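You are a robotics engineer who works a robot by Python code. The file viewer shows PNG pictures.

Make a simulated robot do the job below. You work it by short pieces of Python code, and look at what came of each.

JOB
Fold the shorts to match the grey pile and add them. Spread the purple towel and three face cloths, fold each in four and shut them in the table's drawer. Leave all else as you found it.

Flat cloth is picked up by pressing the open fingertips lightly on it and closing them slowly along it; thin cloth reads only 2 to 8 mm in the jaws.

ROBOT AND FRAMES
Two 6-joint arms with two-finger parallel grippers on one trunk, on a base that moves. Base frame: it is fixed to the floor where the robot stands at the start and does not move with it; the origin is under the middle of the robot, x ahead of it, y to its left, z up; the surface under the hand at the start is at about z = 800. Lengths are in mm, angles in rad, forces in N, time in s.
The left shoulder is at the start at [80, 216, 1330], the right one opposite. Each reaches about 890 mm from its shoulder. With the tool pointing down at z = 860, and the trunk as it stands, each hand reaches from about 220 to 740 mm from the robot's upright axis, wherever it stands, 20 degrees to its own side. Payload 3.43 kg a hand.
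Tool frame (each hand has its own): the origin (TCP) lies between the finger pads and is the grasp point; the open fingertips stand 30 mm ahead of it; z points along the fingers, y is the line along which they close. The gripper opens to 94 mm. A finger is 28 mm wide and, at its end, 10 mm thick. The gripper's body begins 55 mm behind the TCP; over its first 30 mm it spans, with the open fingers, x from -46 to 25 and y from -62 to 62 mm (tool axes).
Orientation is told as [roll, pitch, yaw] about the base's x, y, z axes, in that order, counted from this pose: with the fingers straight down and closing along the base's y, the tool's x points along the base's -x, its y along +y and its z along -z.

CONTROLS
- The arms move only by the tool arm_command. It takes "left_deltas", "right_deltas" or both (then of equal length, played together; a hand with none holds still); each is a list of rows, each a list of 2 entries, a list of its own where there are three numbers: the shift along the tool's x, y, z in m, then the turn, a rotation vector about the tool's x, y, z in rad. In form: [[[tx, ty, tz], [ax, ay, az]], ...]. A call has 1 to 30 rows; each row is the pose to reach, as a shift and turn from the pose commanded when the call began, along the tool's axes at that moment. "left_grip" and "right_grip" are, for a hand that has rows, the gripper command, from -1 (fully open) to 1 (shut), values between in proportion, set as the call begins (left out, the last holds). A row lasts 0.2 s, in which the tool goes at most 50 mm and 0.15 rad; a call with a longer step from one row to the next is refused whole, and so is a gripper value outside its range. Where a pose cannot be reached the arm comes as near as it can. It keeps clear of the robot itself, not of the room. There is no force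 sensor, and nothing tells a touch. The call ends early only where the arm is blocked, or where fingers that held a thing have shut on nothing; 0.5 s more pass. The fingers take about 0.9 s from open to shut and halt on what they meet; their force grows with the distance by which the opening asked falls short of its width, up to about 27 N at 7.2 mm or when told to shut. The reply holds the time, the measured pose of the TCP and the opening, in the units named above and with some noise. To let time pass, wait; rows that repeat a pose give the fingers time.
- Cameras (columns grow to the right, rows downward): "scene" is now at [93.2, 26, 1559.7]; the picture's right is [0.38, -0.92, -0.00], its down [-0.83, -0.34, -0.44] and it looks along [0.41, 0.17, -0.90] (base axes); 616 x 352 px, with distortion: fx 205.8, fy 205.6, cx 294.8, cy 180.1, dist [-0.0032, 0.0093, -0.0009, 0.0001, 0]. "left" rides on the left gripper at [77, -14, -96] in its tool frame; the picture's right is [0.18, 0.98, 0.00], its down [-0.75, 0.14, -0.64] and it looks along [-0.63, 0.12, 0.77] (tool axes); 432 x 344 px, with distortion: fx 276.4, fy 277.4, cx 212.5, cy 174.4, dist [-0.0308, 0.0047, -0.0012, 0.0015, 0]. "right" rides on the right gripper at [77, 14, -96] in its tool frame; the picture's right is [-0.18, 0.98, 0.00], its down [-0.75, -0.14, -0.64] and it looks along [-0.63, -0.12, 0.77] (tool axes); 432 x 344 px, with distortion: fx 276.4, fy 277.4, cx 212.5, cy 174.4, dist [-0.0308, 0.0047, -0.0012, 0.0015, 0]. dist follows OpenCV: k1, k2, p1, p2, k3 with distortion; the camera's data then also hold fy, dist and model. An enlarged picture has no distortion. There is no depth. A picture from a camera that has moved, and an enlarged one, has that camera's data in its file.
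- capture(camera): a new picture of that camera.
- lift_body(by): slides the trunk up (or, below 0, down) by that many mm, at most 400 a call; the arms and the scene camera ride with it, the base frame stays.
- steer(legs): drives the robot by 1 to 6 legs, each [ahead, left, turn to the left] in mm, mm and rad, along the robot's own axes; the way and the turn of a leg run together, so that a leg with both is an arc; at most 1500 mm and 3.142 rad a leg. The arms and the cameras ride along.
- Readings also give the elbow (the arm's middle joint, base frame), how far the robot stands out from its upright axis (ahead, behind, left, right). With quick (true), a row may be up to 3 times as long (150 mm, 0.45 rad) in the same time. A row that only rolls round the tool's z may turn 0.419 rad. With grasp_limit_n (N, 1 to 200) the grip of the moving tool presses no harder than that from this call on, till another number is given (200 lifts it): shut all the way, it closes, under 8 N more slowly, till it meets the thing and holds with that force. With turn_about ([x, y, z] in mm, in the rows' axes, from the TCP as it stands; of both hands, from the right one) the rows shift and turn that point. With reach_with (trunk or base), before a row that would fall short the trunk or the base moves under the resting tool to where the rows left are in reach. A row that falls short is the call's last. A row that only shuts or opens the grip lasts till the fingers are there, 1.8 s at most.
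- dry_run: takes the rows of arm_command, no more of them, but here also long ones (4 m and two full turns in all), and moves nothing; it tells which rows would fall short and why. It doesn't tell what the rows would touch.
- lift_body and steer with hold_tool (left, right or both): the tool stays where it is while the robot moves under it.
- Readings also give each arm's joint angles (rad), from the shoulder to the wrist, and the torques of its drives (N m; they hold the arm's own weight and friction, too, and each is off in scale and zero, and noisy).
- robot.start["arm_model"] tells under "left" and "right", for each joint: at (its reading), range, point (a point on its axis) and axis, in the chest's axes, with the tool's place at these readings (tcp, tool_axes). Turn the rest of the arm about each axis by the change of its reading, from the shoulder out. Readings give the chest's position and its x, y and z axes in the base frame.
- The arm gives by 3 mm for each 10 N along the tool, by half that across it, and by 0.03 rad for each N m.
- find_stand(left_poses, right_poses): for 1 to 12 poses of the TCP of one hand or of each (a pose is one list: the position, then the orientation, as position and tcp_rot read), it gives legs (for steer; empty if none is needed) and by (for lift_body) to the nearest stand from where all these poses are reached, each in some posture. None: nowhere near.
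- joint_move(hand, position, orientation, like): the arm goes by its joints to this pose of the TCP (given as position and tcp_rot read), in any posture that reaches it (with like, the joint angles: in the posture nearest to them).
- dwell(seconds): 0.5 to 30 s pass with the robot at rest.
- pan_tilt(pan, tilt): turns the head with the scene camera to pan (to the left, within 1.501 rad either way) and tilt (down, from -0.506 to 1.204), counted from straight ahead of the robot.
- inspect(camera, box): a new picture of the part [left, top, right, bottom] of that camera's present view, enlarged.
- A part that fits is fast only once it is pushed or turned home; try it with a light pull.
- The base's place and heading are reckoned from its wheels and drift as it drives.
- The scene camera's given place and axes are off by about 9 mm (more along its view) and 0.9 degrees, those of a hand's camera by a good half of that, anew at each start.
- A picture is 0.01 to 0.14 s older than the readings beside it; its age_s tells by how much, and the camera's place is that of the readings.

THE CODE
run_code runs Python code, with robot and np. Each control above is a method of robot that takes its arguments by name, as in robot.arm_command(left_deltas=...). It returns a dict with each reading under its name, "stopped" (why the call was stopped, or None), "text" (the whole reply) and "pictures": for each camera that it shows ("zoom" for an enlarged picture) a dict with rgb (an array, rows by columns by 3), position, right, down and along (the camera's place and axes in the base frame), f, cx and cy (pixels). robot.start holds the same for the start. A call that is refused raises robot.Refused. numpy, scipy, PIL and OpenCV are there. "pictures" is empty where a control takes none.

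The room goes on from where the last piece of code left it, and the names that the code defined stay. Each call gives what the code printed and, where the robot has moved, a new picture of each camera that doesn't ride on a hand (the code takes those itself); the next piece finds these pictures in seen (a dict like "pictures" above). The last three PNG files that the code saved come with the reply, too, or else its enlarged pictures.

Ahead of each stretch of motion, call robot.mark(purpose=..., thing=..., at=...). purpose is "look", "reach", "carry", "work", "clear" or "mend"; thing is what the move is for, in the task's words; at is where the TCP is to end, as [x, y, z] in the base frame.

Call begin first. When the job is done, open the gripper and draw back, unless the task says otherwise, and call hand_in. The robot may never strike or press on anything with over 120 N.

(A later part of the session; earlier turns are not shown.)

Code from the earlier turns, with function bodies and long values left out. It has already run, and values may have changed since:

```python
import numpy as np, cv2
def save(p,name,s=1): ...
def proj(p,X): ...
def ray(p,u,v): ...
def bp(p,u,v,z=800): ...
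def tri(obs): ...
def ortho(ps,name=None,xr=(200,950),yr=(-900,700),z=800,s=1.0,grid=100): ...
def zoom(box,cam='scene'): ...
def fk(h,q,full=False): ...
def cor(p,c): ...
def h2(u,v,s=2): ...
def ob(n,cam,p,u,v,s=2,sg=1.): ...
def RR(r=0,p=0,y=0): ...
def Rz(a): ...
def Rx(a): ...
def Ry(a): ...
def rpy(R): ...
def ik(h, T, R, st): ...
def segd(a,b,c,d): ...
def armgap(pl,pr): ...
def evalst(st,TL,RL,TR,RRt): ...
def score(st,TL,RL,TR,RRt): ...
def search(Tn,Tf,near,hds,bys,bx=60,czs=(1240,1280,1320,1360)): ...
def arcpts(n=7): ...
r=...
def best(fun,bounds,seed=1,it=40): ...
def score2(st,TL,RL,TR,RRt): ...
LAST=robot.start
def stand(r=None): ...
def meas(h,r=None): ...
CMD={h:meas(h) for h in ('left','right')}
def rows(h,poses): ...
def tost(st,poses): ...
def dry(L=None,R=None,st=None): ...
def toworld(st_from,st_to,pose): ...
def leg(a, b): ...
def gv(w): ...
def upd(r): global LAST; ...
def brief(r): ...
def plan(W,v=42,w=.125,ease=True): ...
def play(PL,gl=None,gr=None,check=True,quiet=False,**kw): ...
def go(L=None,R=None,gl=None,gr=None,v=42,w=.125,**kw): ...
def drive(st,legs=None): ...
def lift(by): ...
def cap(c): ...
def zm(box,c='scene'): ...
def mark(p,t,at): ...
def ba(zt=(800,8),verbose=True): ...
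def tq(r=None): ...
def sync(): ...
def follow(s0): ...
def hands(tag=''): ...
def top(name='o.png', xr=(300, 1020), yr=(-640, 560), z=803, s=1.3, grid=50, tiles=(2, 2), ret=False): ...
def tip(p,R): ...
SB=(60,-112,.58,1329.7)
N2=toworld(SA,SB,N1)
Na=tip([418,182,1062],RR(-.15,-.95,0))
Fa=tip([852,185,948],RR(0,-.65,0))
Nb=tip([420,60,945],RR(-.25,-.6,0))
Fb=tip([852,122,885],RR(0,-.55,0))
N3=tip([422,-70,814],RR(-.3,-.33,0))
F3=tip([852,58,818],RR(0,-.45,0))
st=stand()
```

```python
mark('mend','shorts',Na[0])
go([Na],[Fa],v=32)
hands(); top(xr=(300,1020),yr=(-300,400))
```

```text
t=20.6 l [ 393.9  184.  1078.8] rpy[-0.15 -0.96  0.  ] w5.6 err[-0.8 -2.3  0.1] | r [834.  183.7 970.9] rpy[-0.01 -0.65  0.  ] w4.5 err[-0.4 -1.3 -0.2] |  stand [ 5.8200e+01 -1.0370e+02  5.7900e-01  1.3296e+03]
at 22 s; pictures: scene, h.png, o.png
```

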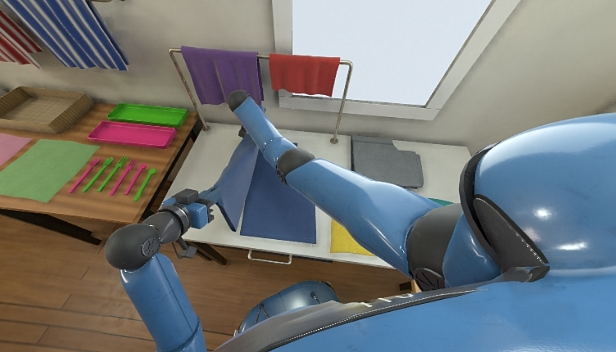

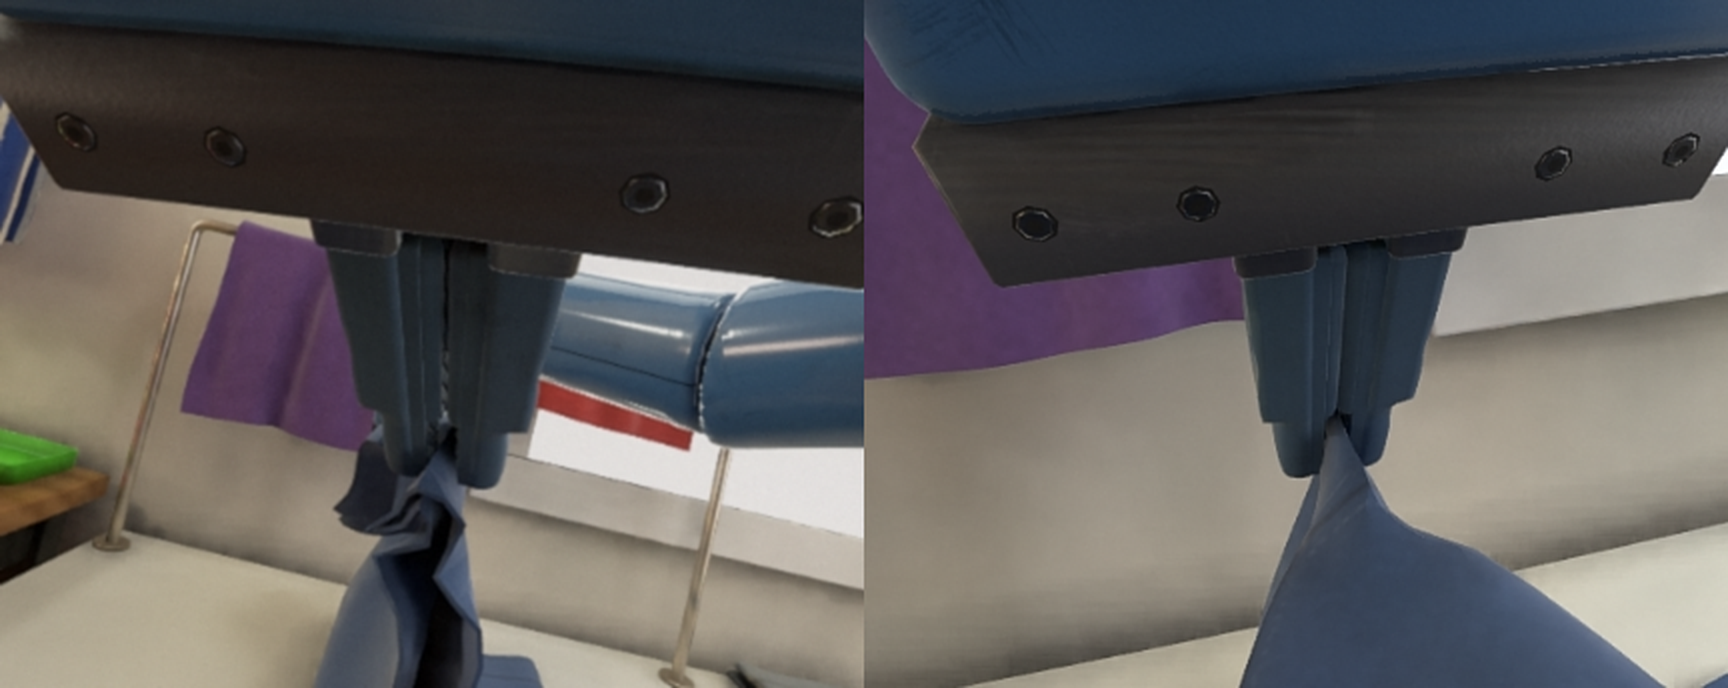

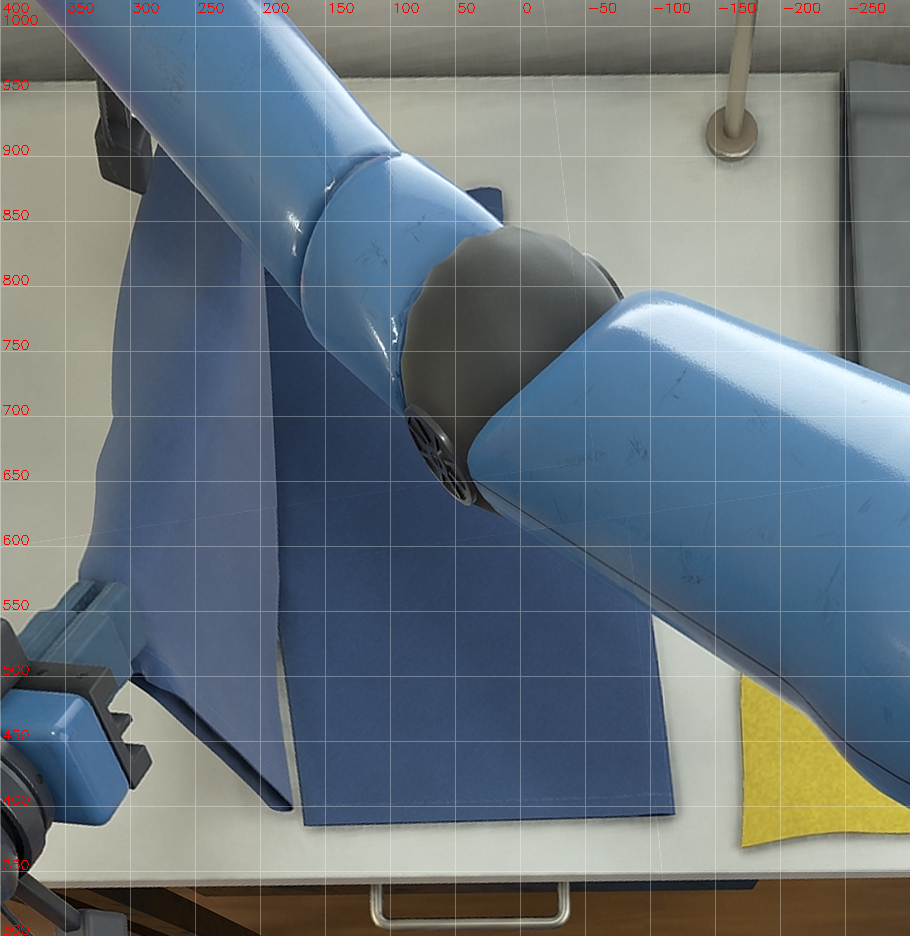

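```python
Nb=tip([423,56,942],RR(-.25,-.6,0)); Fb=tip([854,121,888],RR(.25,-.55,0))
N3=tip([425,-68,818],RR(-.3,-.33,0)); F3=tip([855,56,826],RR(.5,-.45,0))
mark('work','shorts',N3[0])
go([Nb,N3],[Fb,F3],v=28)
hands(); top(xr=(300,1020),yr=(-300,400))
```

```text
t=25.4 l [416.8 -61.  844.4] rpy[-0.3  -0.33  0.  ] w6.0 err[ 0.8 -1.6  0.2] | r [843.5  40.  849.4] rpy[ 0.5  -0.45 -0.01] w4.5 err[-0.4 -2.1  0.5] |  stand [ 5.8100e+01 -1.0370e+02  5.7900e-01  1.3297e+03]
at 26 s; pictures: scene, h.png, o.png
```

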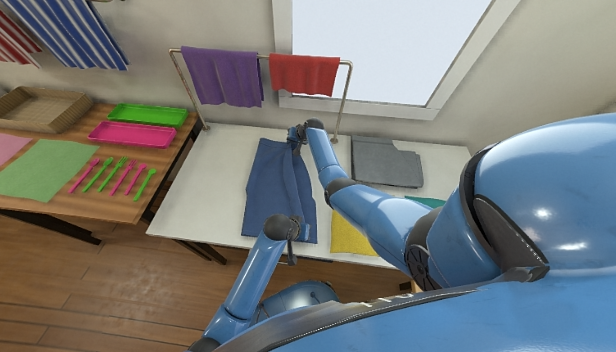

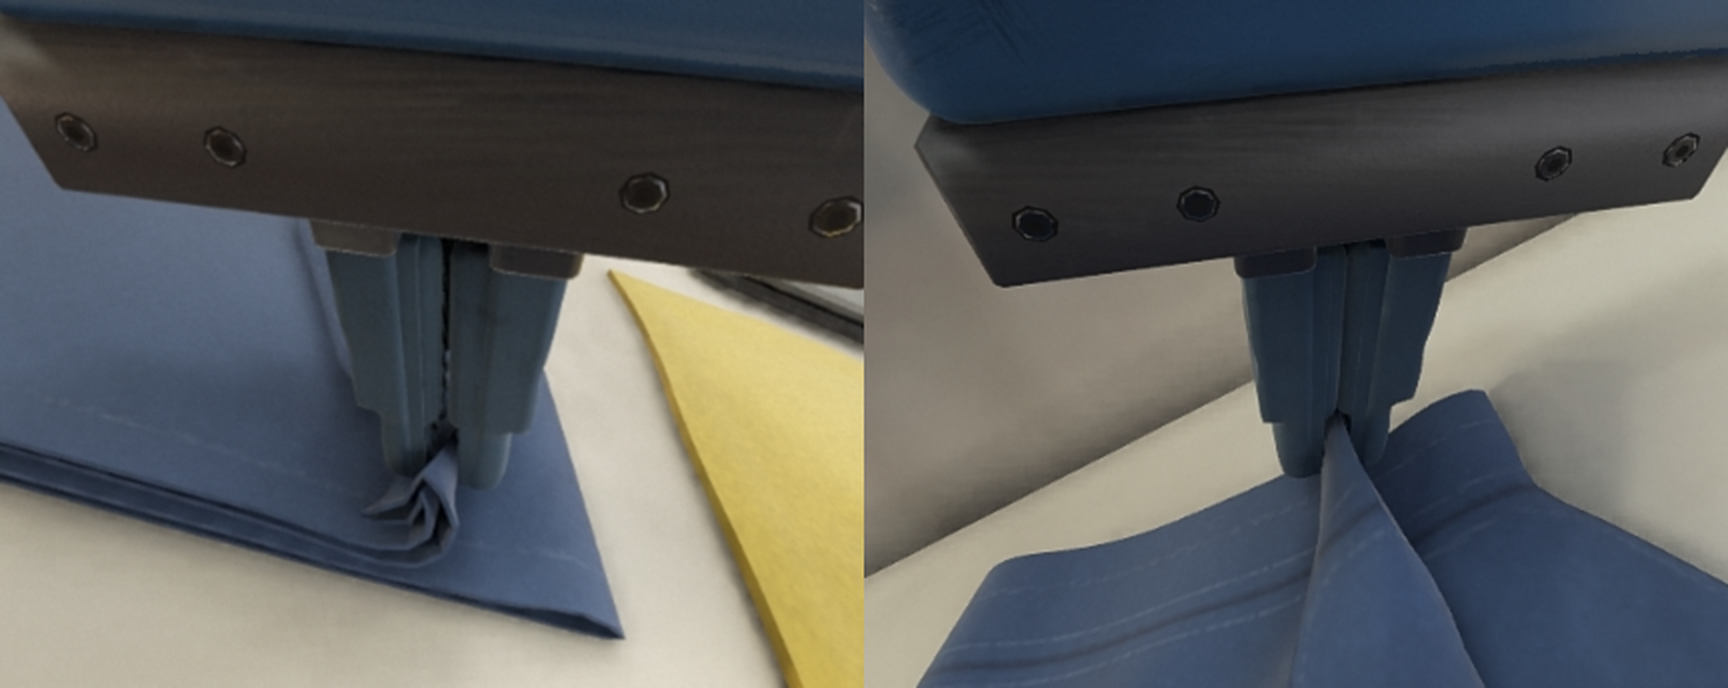

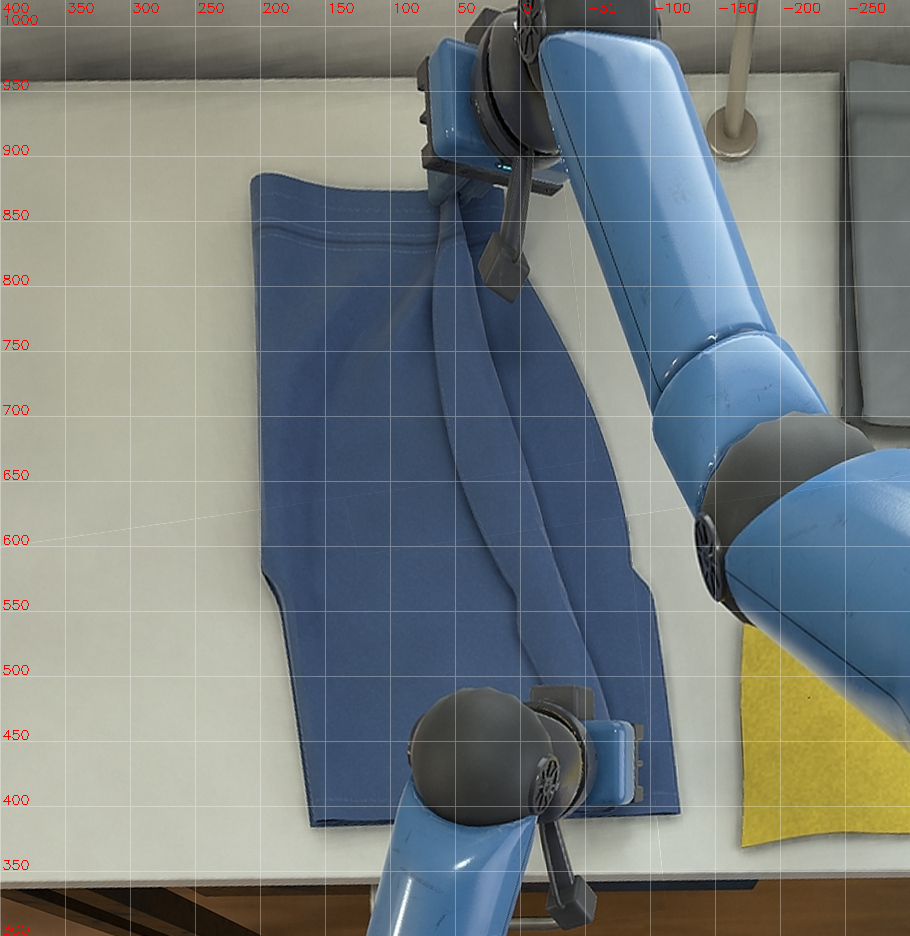

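```python
def sh(p,d): return (p[0]+np.array(d,float),p[1])
mark('clear','shorts',N3[0]+[0,0,70])
PL={'left':[sh(N3,d) for d in [(0,0,0),(0,-2,2),(0,-6,5),(0,-10,12),(0,-10,35),(0,-5,60),(0,0,75)]],
    'right':[sh(F3,d) for d in [(0,0,0),(0,-3,3),(0,-10,7),(0,-22,14),(-5,-38,30),(-12,-52,55),(-20,-60,70)]]}
play(PL,gl=36,gr=36)
hands(); top(xr=(300,1020),yr=(-300,400))
```

```text
t=28.9 l [416.8 -61.4 919. ] rpy[-0.3  -0.34  0.  ] w36.0 err[ 0.8 -2.  -0.2] | r [823.5 -18.7 919.8] rpy[ 0.5  -0.45 -0.01] w36.5 err[-0.4 -0.8  0.9] |  stand [ 5.8200e+01 -1.0380e+02  5.7900e-01  1.3297e+03]
at 29 s; pictures: scene, h.png, o.png
```

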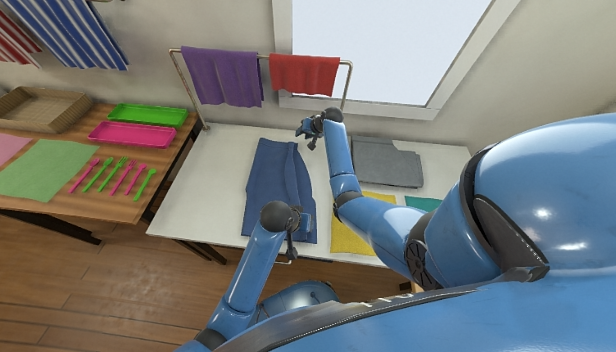

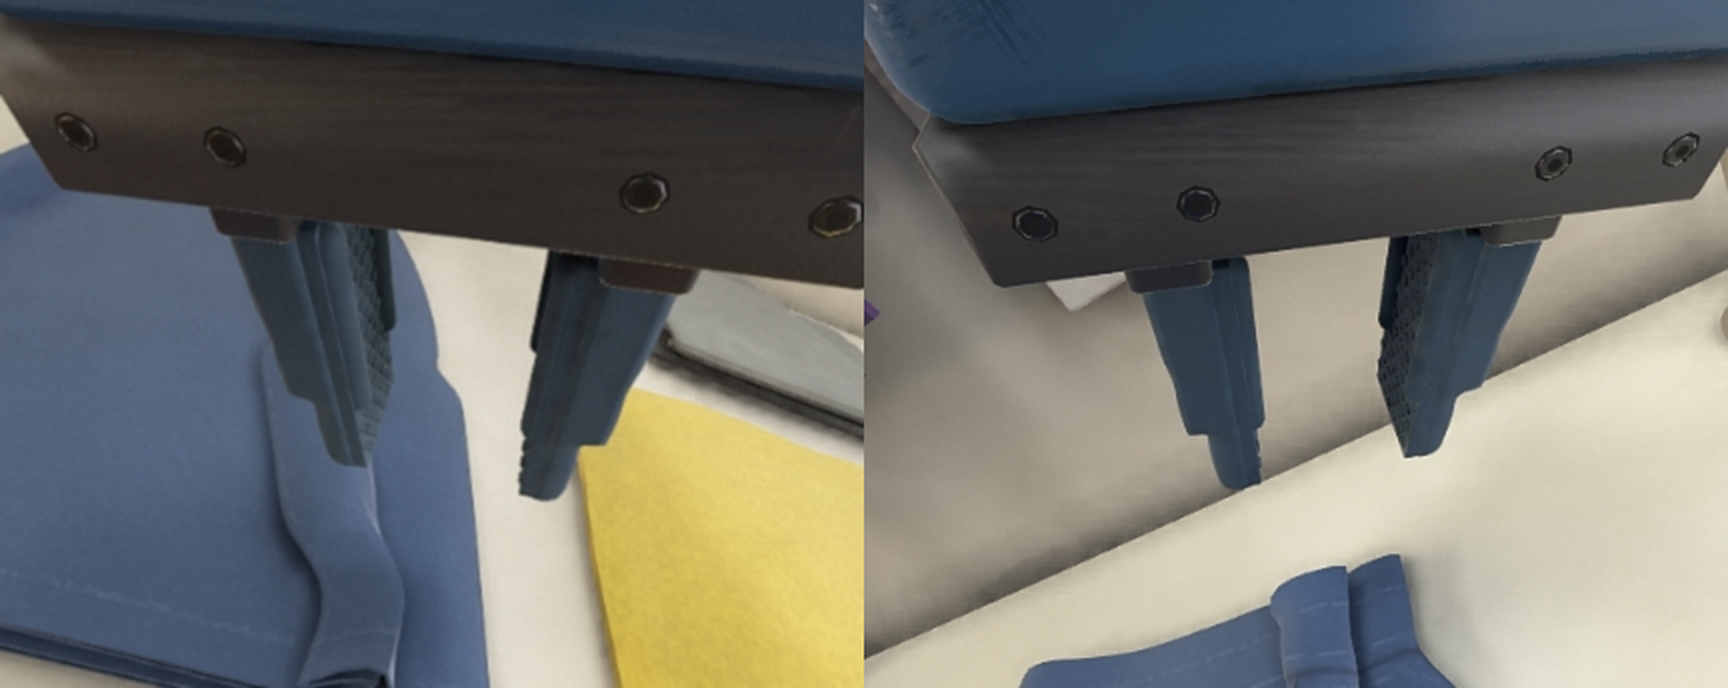

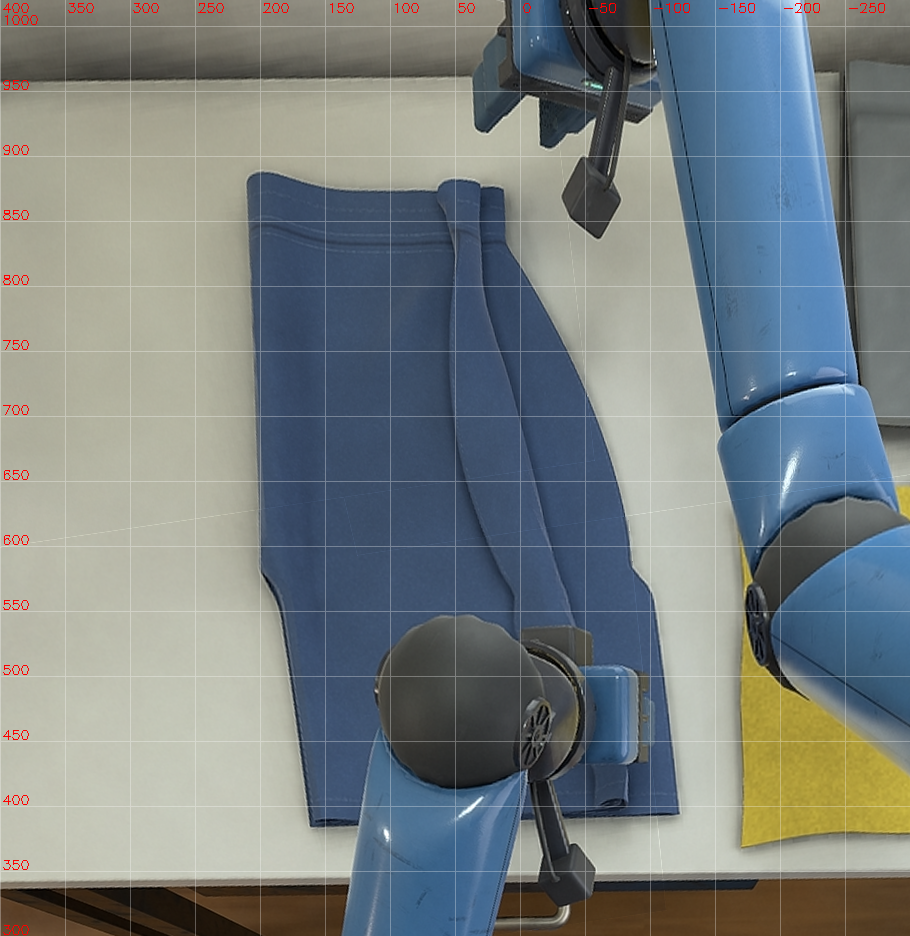

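```python
RS=RR(0,0,1.83)
d=np.array([.26,-.965,0]); c0=np.array([645,64,808.])
LP=([420,350,930],RR(0,-.1,-1.0))
mark('mend','shorts',c0+[0,0,30])
go([([420,60,950],RR(-.15,-.3,-.3)),([420,250,945],RR(0,-.15,-.75)),LP],[tip([740,30,890],RR(.15,-.15,1.0)),tip(c0+[5,0,45],RS),tip(c0+[0,0,16],RS)],gl=94,gr=94)
l,r=hands(); ortho(cor(r,'right'),'r.png',xr=(520,800),yr=(-120,200),z=808,s=3,grid=20)
```

```text
Traceback (most recent call last):
  File "code30", line 6, in <module>
    go([([420,60,950],RR(-.15,-.3,-.3)),([420,250,945],RR(0,-.15,-.75)),LP],[tip([740,30,890],RR(.15,-.15,1.0)),tip(c0+[5,0,45],RS),tip(c0+[0,0,16],RS)],gl=94,gr=94)
    ~~^^^^^^^^^^^^^^^^^^^^^^^^^^^^^^^^^^^^^^^^^^^^^^^^^^^^^^^^^^^^^^^^^^^^^^^^^^^^^^^^^^^^^^^^^^^^^^^^^^^^^^^^^^^^^^^^^^^^^^^^^^^^^^^^^^^^^^^^^^^^^^^^^^^^^^^^^^^^^^^
  File "code14", line 53, in go
    return play(plan(W,v,w),gl,gr,**kw)
  File "code14", line 34, in play
    if 'every row is in reach' not in txt: raise RuntimeError(txt)
                                           ^^^^^^^^^^^^^^^^^^^^^^^
RuntimeError: left hand would fall short: row 11, 12, 13, 14, 15, 16, 17, 18, 19 (row 11: joint 5 at its end (1 is at the shoulder); short by 12.0 mm and 0.035 rad; the last pose is in reach with the trunk moved by 50.0 mm; with reach_with the robot looks for a place from which the rows are in reach)
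at 29 s; pictures: scene
```

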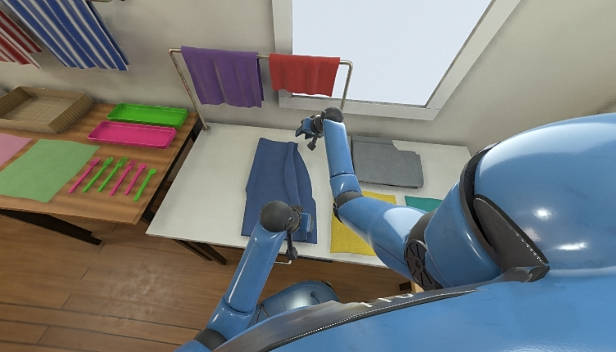

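```python
def RL(lean,az,yaw): return Rz(az)@Ry(-lean)@Rz(-az)@RR(0,0,yaw)
LP=([420,350,915],RL(.2,.6,-1.0))
go([([420,60,935],RL(.35,-.3,-.3)),([420,250,930],RL(.3,.4,-.75)),LP],[tip([740,30,890],RR(.15,-.15,1.0)),tip(c0+[5,0,45],RS),tip(c0+[0,0,16],RS)],gl=94,gr=94)
l,r=hands(); _=ortho(cor(r,'right'),'r.png',xr=(520,800),yr=(-120,200),z=808,s=3,grid=20)
```

```text
t=33.2 l [419.7 348.6 915.5] rpy[ 0.21  0.   -1.  ] w93.9 err[-0.3 -1.4  0.5] | r [644.5  63.6 853.5] rpy[-0.    0.    1.83] w93.8 err[-0.5 -0.4  0.5] |  stand [ 5.8000e+01 -1.0390e+02  5.7900e-01  1.3297e+03]
at 33 s; pictures: scene, h.png, r.png
```

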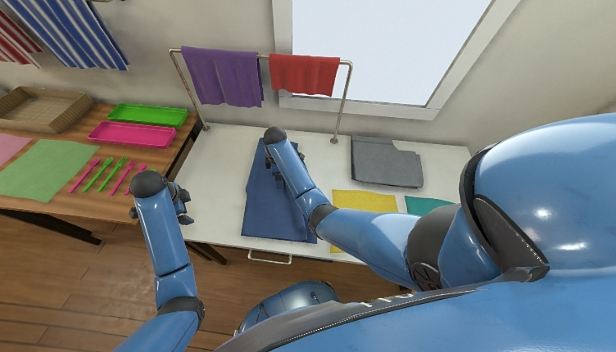

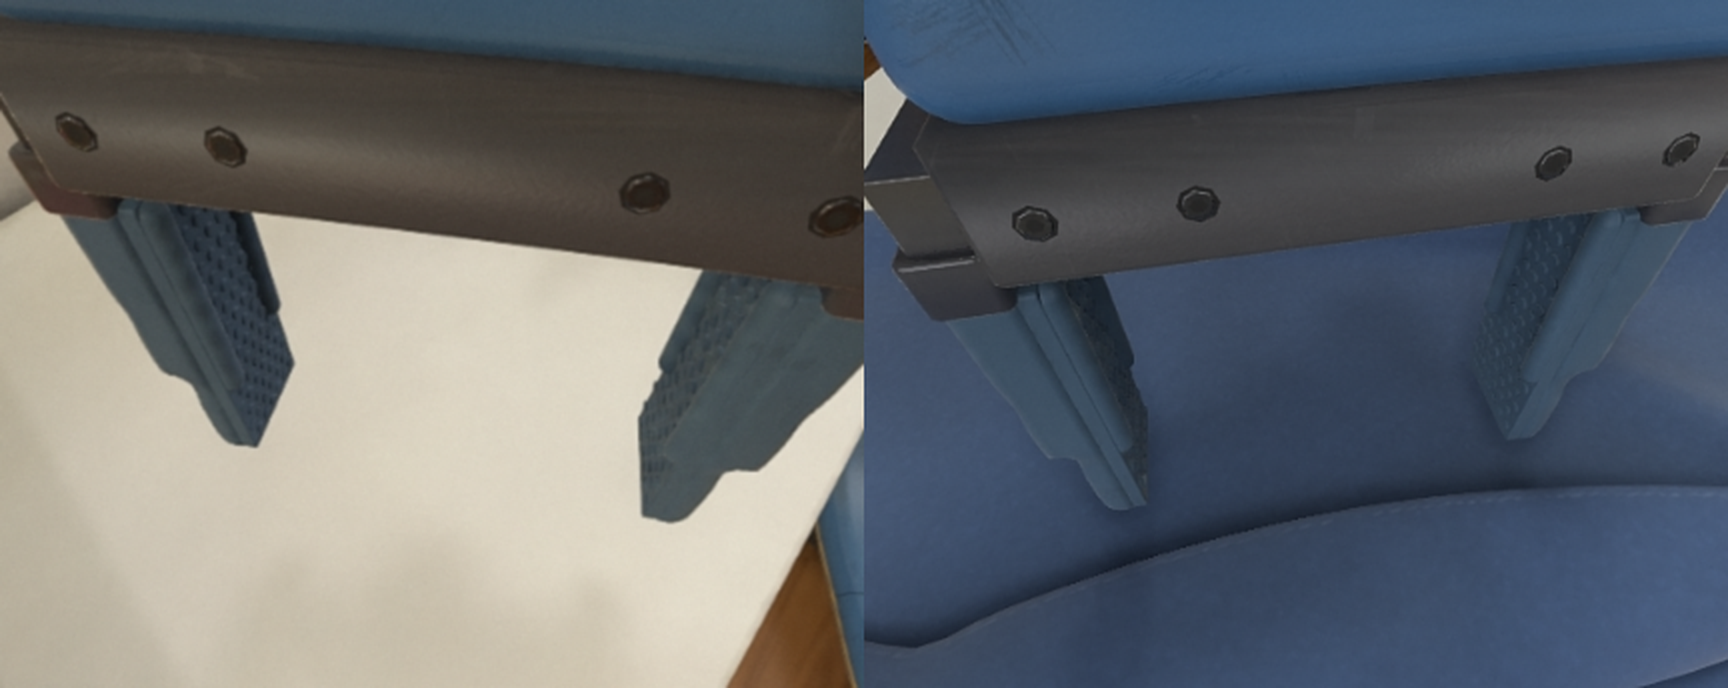

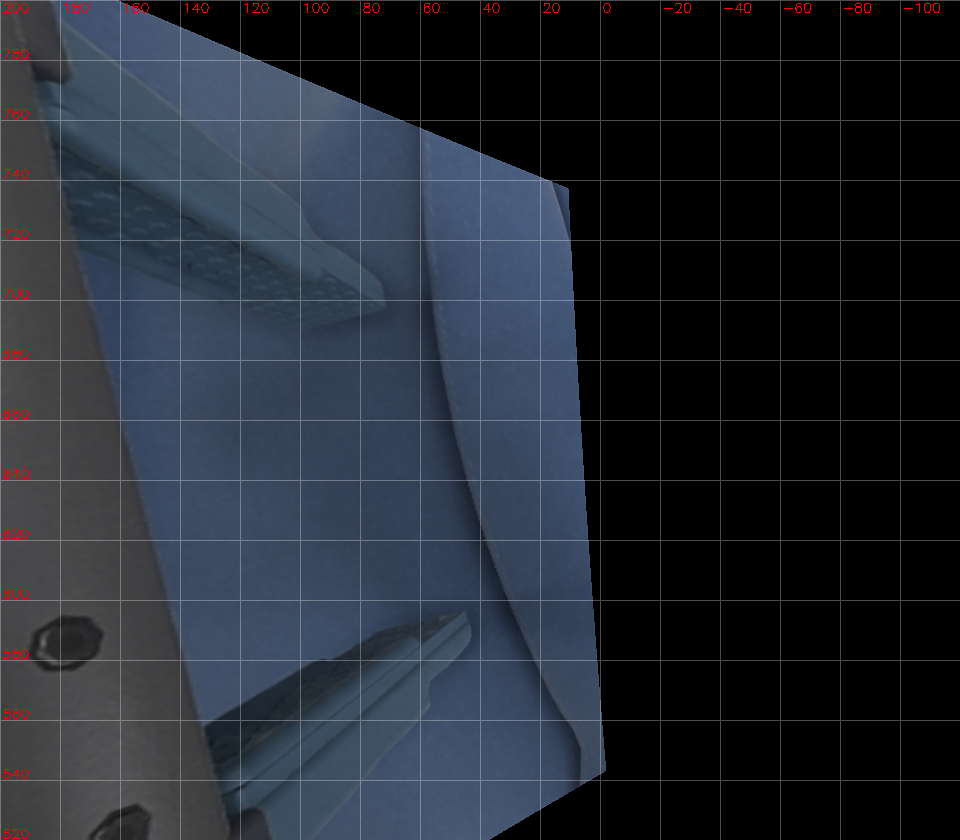

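```python
c=np.array([645,64,838.])
mark('mend','shorts',c+150*d)
PL={'right':[(c+[0,0,4],RS),(c,RS)]+[(c+d*k,RS) for k in np.arange(10,151,20)]+[(c+d*162+[0,0,8],RS),(c+d*165+[0,0,28],RS)]}
play(PL); tq()
hands(); top(xr=(300,1020),yr=(-300,400))
```

```text
t=36.0 l [420.2 347.9 915.1] rpy[ 0.21  0.   -1.  ] w93.9 err[ 0.2 -2.1  0.1] | r [687.2 -96.1 866.9] rpy[-0.    0.    1.83] w93.8 err[-0.7 -0.9  0.9] |  stand [ 5.8000e+01 -1.0360e+02  5.7900e-01  1.3296e+03] 
tq L [-0.16, 13.42, -0.23, 7.3, 0.01, 0.03, 0.0] R [0.1, 13.65, 0.71, 6.82, -0.24, 0.18, -0.15]
at 36 s; pictures: scene, h.png, o.png
```

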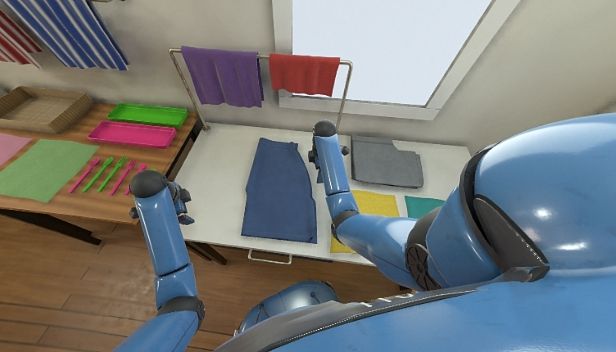

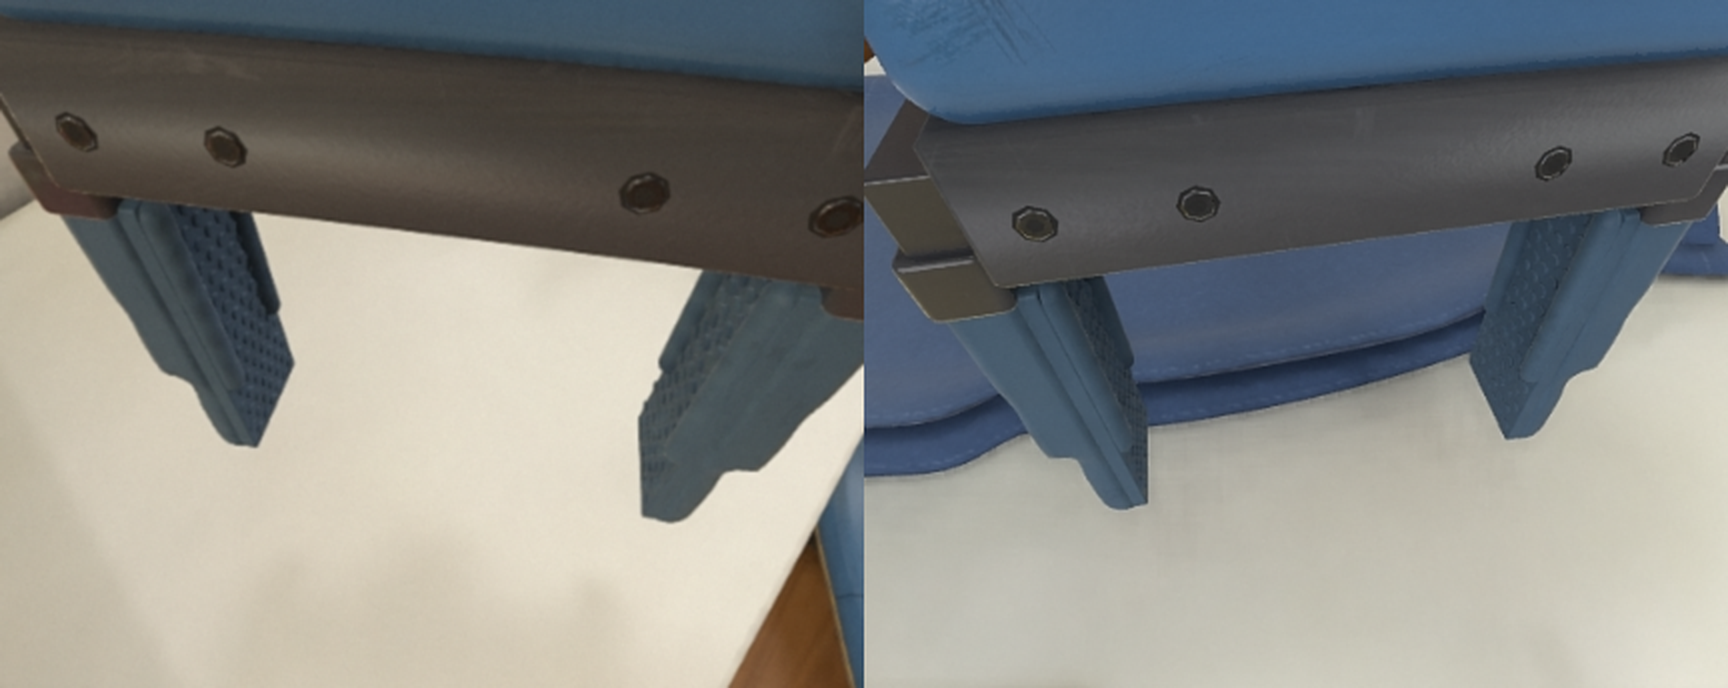

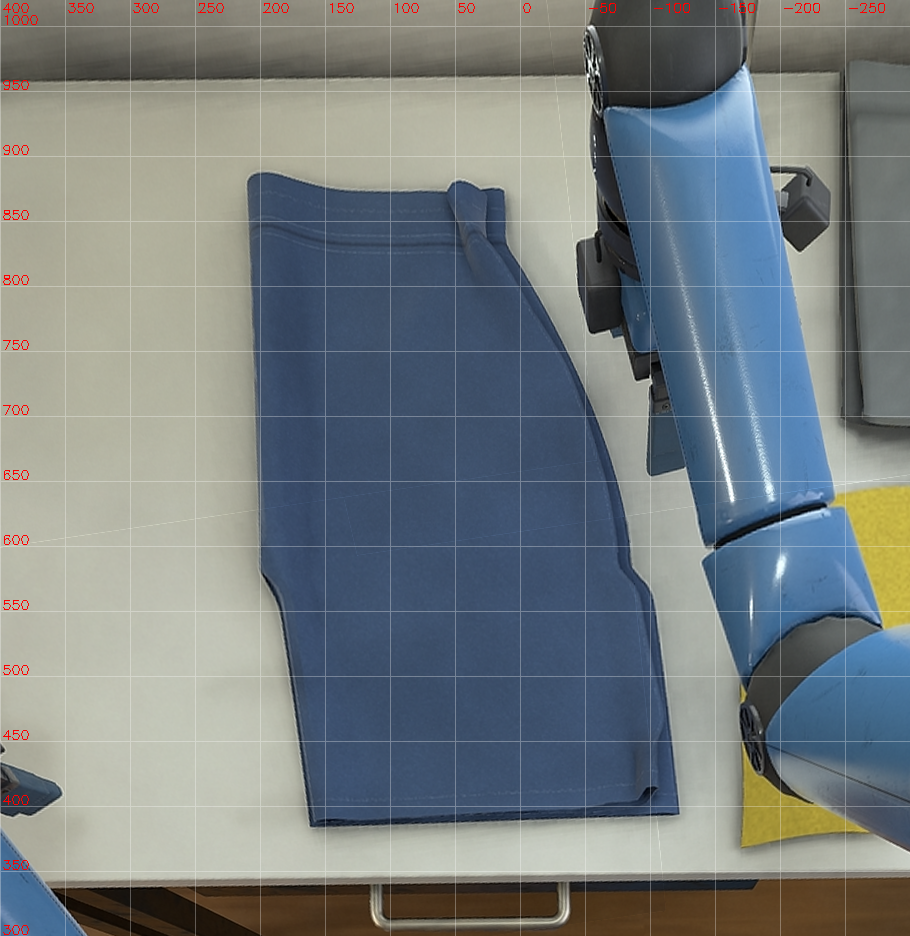

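```python
HP=np.pi/2
def OL(lean,yaw=0): return Rz(yaw)@Ry(-lean)@RR(0,0,-HP)
def OR_(lean,yaw=0): return Rz(yaw)@Ry(-lean)@RR(0,0,HP)
for SC in [(100,-165,-.15,1329.7),(110,-165,-.12,1329.7),(90,-165,-.15,1329.7)]:
    Ls=[tip([610,172,830],OL(0)),tip([610,172,805],OL(0)),tip([640,120,1080],OL(.9)),tip([950,-273,1060],OL(1.25,-.15)),tip([830,-273,940],OL(1.1,-.1)),tip([722,-273,840],OL(1.0))]
    Rs=[tip([610,-52,830],OR_(0)),tip([610,-52,805],OR_(0)),tip([640,-104,1080],OR_(.9)),tip([950,-497,1060],OR_(1.25,-.1)),tip([830,-497,940],OR_(1.1)),tip([722,-497,840],OR_(1.0))]
    print(SC)
    for a,b in zip(Ls,Rs): print('  ',np.round(evalst(SC,*a,*b) or 0,2).tolist())
    print(dry(Ls,Rs,SC)[:200])
save(zm([330,80,470,200]),'z1.png',2)
```

```text
(100, -165, -0.15, 1329.7)
   [0.06, 0.33, 185.73, 51.75, 94.0, 983.19]
   [0.14, 0.42, 171.96, 40.84, 94.0, 981.55]
   [0.04, 0.36, 404.23, 249.32, 94.0, 971.43]
   [1.06, 1.05, 63.94, 63.59, 94.41, 1087.37]
   [1.16, 1.11, 106.94, 120.6, 96.58, 1007.3]
   [1.04, 1.0, 112.75, 148.52, 94.0, 973.04]
every row is in reach
(110, -165, -0.12, 1329.7)
   [0.06, 0.29, 189.74, 64.73, 94.0, 981.8]
   [0.14, 0.37, 175.86, 53.59, 94.0, 980.21]
   [0.03, 0.33, 408.62, 262.11, 94.0, 970.75]
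   [1.07, 1.16, 65.76, 79.06, 94.41, 1073.01]
   [1.16, 1.07, 108.09, 134.34, 96.58, 999.87]
   [1.03, 0.95, 113.12, 159.91, 94.0, 970.16]
every row is in reach
(90, -165, -0.15, 1329.7)
   [0.07, 0.36, 177.69, 44.38, 94.0, 986.13]
   [0.15, 0.45, 164.13, 33.6, 94.0, 984.43]
   [0.07, 0.38, 395.4, 242.13, 94.0, 972.9]
   [1.0, 0.99, 55.54, 54.19, 94.41, 1096.27]
   [1.18, 1.11, 99.77, 112.15, 96.58, 1012.3]
   [1.06, 1.01, 107.19, 141.41, 94.0, 975.18]
every row is in reach
at 36 s; pictures: scene, z1.png
```

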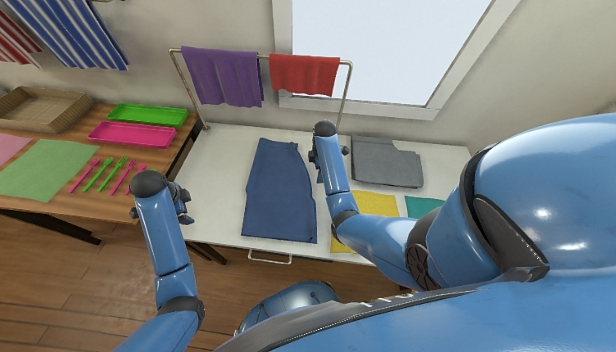

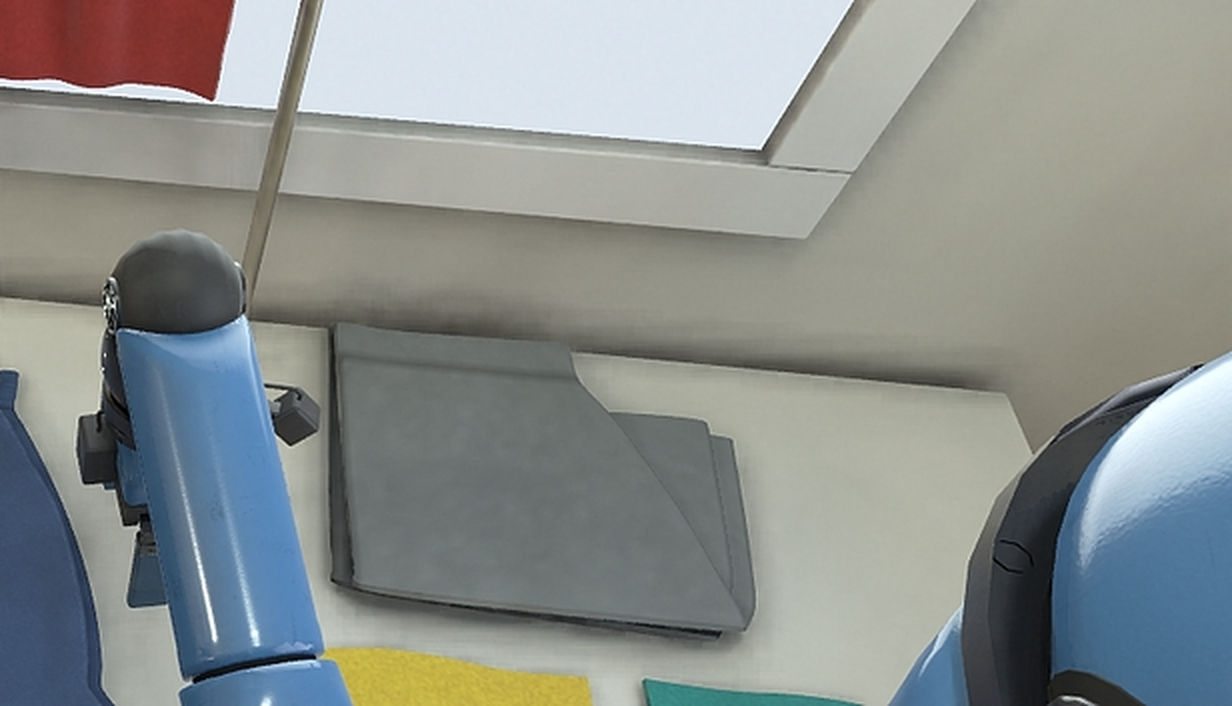

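```python
def drive_hold(st,which='both'):
    s0=stand(); r=upd(robot.steer(legs=[leg(s0,st)],hold_tool=which)); s1=stand()
    for h in CMD:
        if which not in ('both',h): CMD[h]=toworld(s0,s1,CMD[h])
    brief(r)
    if r['stopped']: print(r['text'])
    sync()
    return r
sync()
mark('reach','shorts',[610,172,862])
go([tip([610,172,833],OL(0))],[tip([610,-52,833],OR_(0))],gl=80,gr=80)
SC=(80,-160,-.13,1329.7)
drive_hold(SC)
upd(robot.pan_tilt(pan=0.0,tilt=1.0)); brief(LAST)
l,r=hands(); _=ortho([cor(l,'left'),cor(r,'right')],'r.png',xr=(500,740),yr=(-140,260),z=807,s=3,grid=20)
top(xr=(300,1020),yr=(-700,400))
```

```text
t=38.1 l [609.7 171.5 861.8] rpy[-0.01  0.   -1.57] w79.9 err[-0.3 -0.5 -0.2] | r [610.4 -51.9 862.6] rpy[-0.    0.    1.57] w79.8 err[0.4 0.1 0.6] |  stand [ 5.8300e+01 -1.0390e+02  5.7900e-01  1.3296e+03] 
t=44.3 l [611.6 168.9 861.3] rpy[-0.    0.   -1.58] w79.9 err[ 1.6 -3.1 -0.7] | r [611.3 -54.5 862. ] rpy[0.   0.   1.56] w79.8 err[ 1.3 -2.5  0. ] |  stand [ 8.0400e+01 -1.5910e+02 -1.3600e-01  1.3297e+03] 
t=45.6 l [611.6 169.  861.4] rpy[-0.    0.   -1.58] w79.9 err[0.  0.1 0.1] | r [611.3 -54.6 862.1] rpy[0.   0.   1.56] w79.8 err[ 0.  -0.1  0.1] |  stand [ 8.0300e+01 -1.5920e+02 -1.3600e-01  1.3297e+03]
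at 46 s; pictures: scene, h.png, r.png, o.png
```

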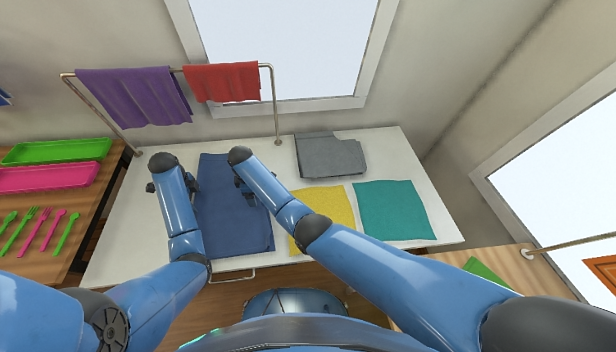

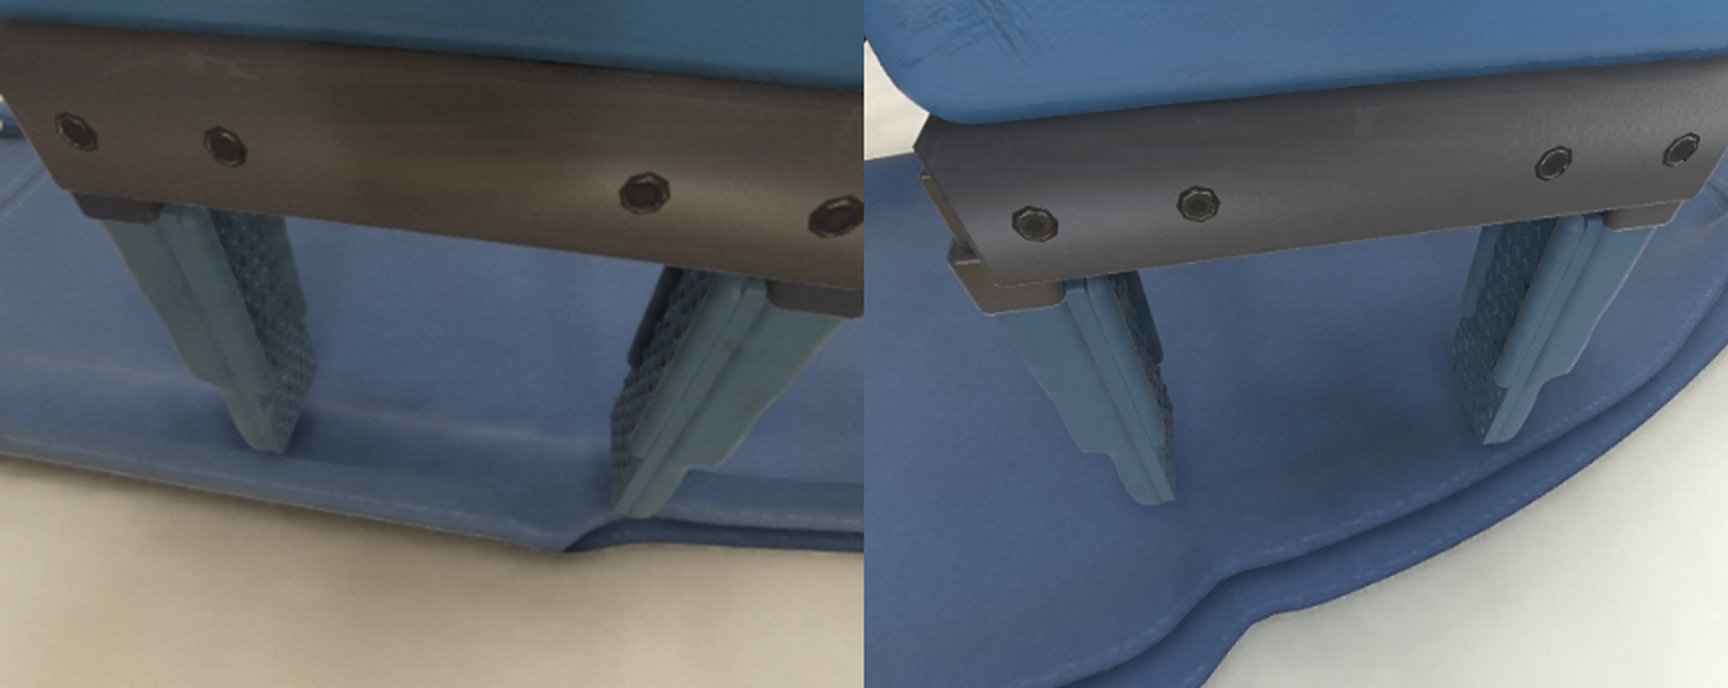

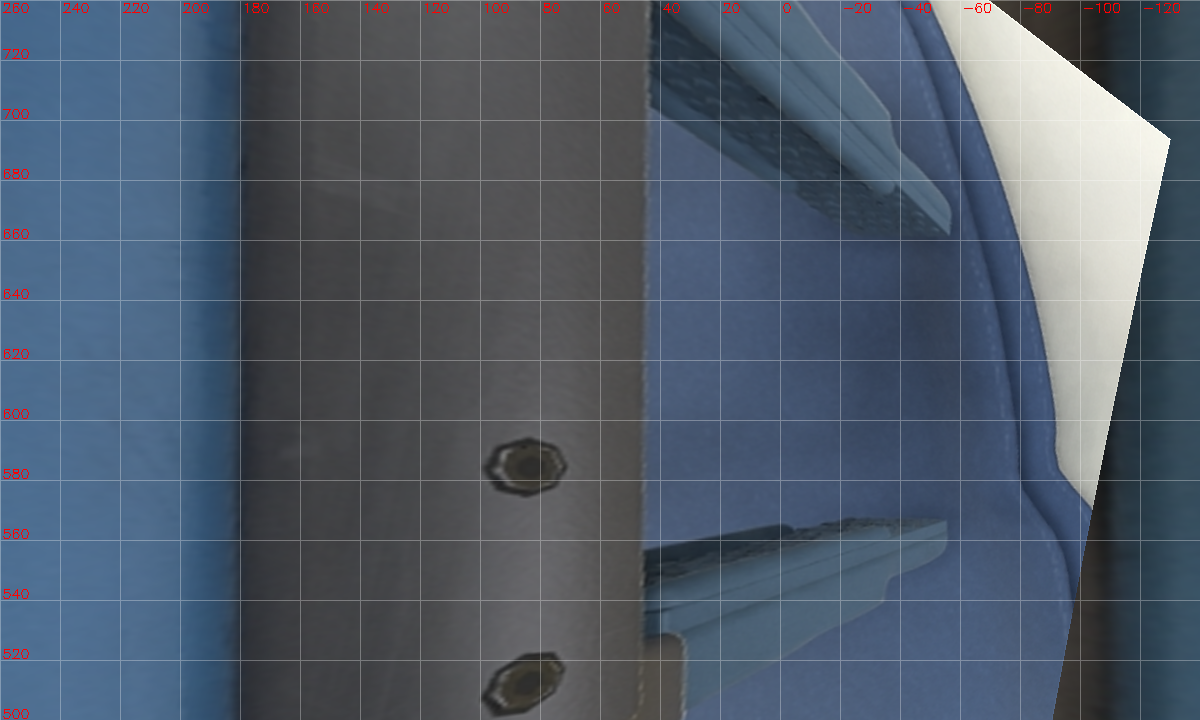

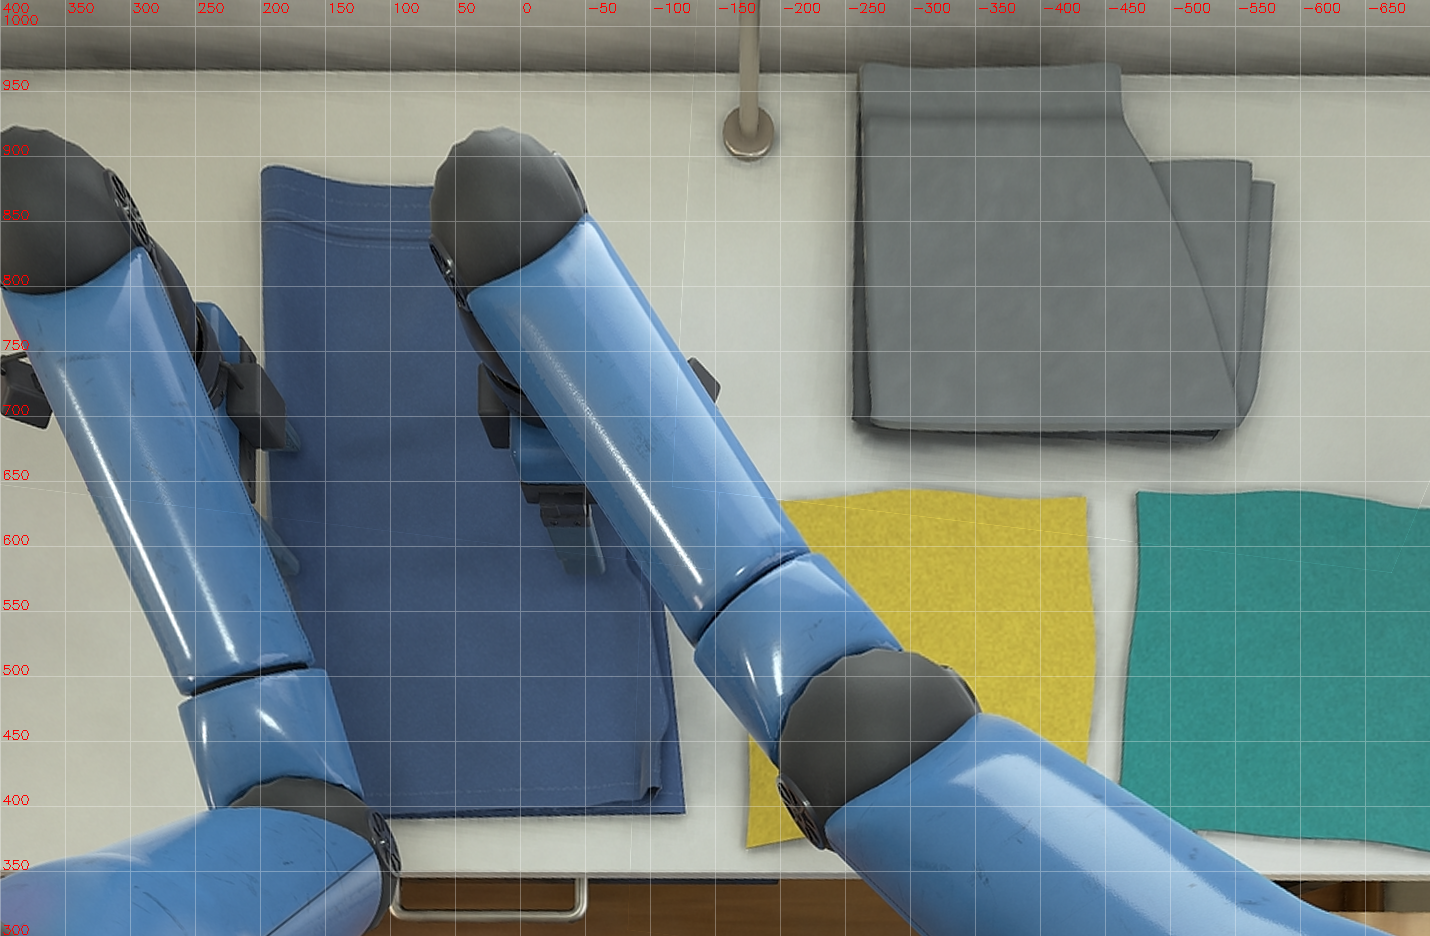

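```python
save(zm([440,230,616,330]),'z1.png',1)
A=([614,166,833.5],OL(0)); B=([614,-54,833],OR_(0))
mark('reach','shorts',A[0])
go([A],[B],v=16); tq()
mark('work','shorts',A[0])
play({'left':[A]*9,'right':[B]*9},gl=0,gr=0,check=False,grasp_limit_n=7); tq()
hands();
```

```text
t=46.7 l [613.7 166.1 835.3] rpy[-0.    0.   -1.57] w79.9 err[-0.3  0.1  1.8] | r [614.1 -53.6 834.8] rpy[0.   0.   1.57] w79.8 err[0.1 0.4 1.8] |  stand [ 7.9800e+01 -1.5940e+02 -1.3600e-01  1.3298e+03] 
tq L [-0.25, 10.98, -0.25, 6.6, 0.1, -0.39, 0.0] R [0.83, 17.16, 0.42, 6.2, -0.08, 0.36, -0.18]
t=53.4 l [613.8 165.1 836.3] rpy[ 0.    0.01 -1.57] w18.1 err[-0.2 -0.9  2.8] | r [614.  -54.  835.6] rpy[-0.   -0.    1.58] w15.8 err[0.  0.  2.6] |  stand [ 7.9000e+01 -1.5970e+02 -1.3600e-01  1.3297e+03] 
tq L [-0.05, 10.78, -0.15, 5.51, 0.01, 0.03, -0.01] R [0.55, 16.16, 0.66, 6.2, -0.21, -0.06, -0.14]
at 53 s; pictures: scene, z1.png, h.png
```

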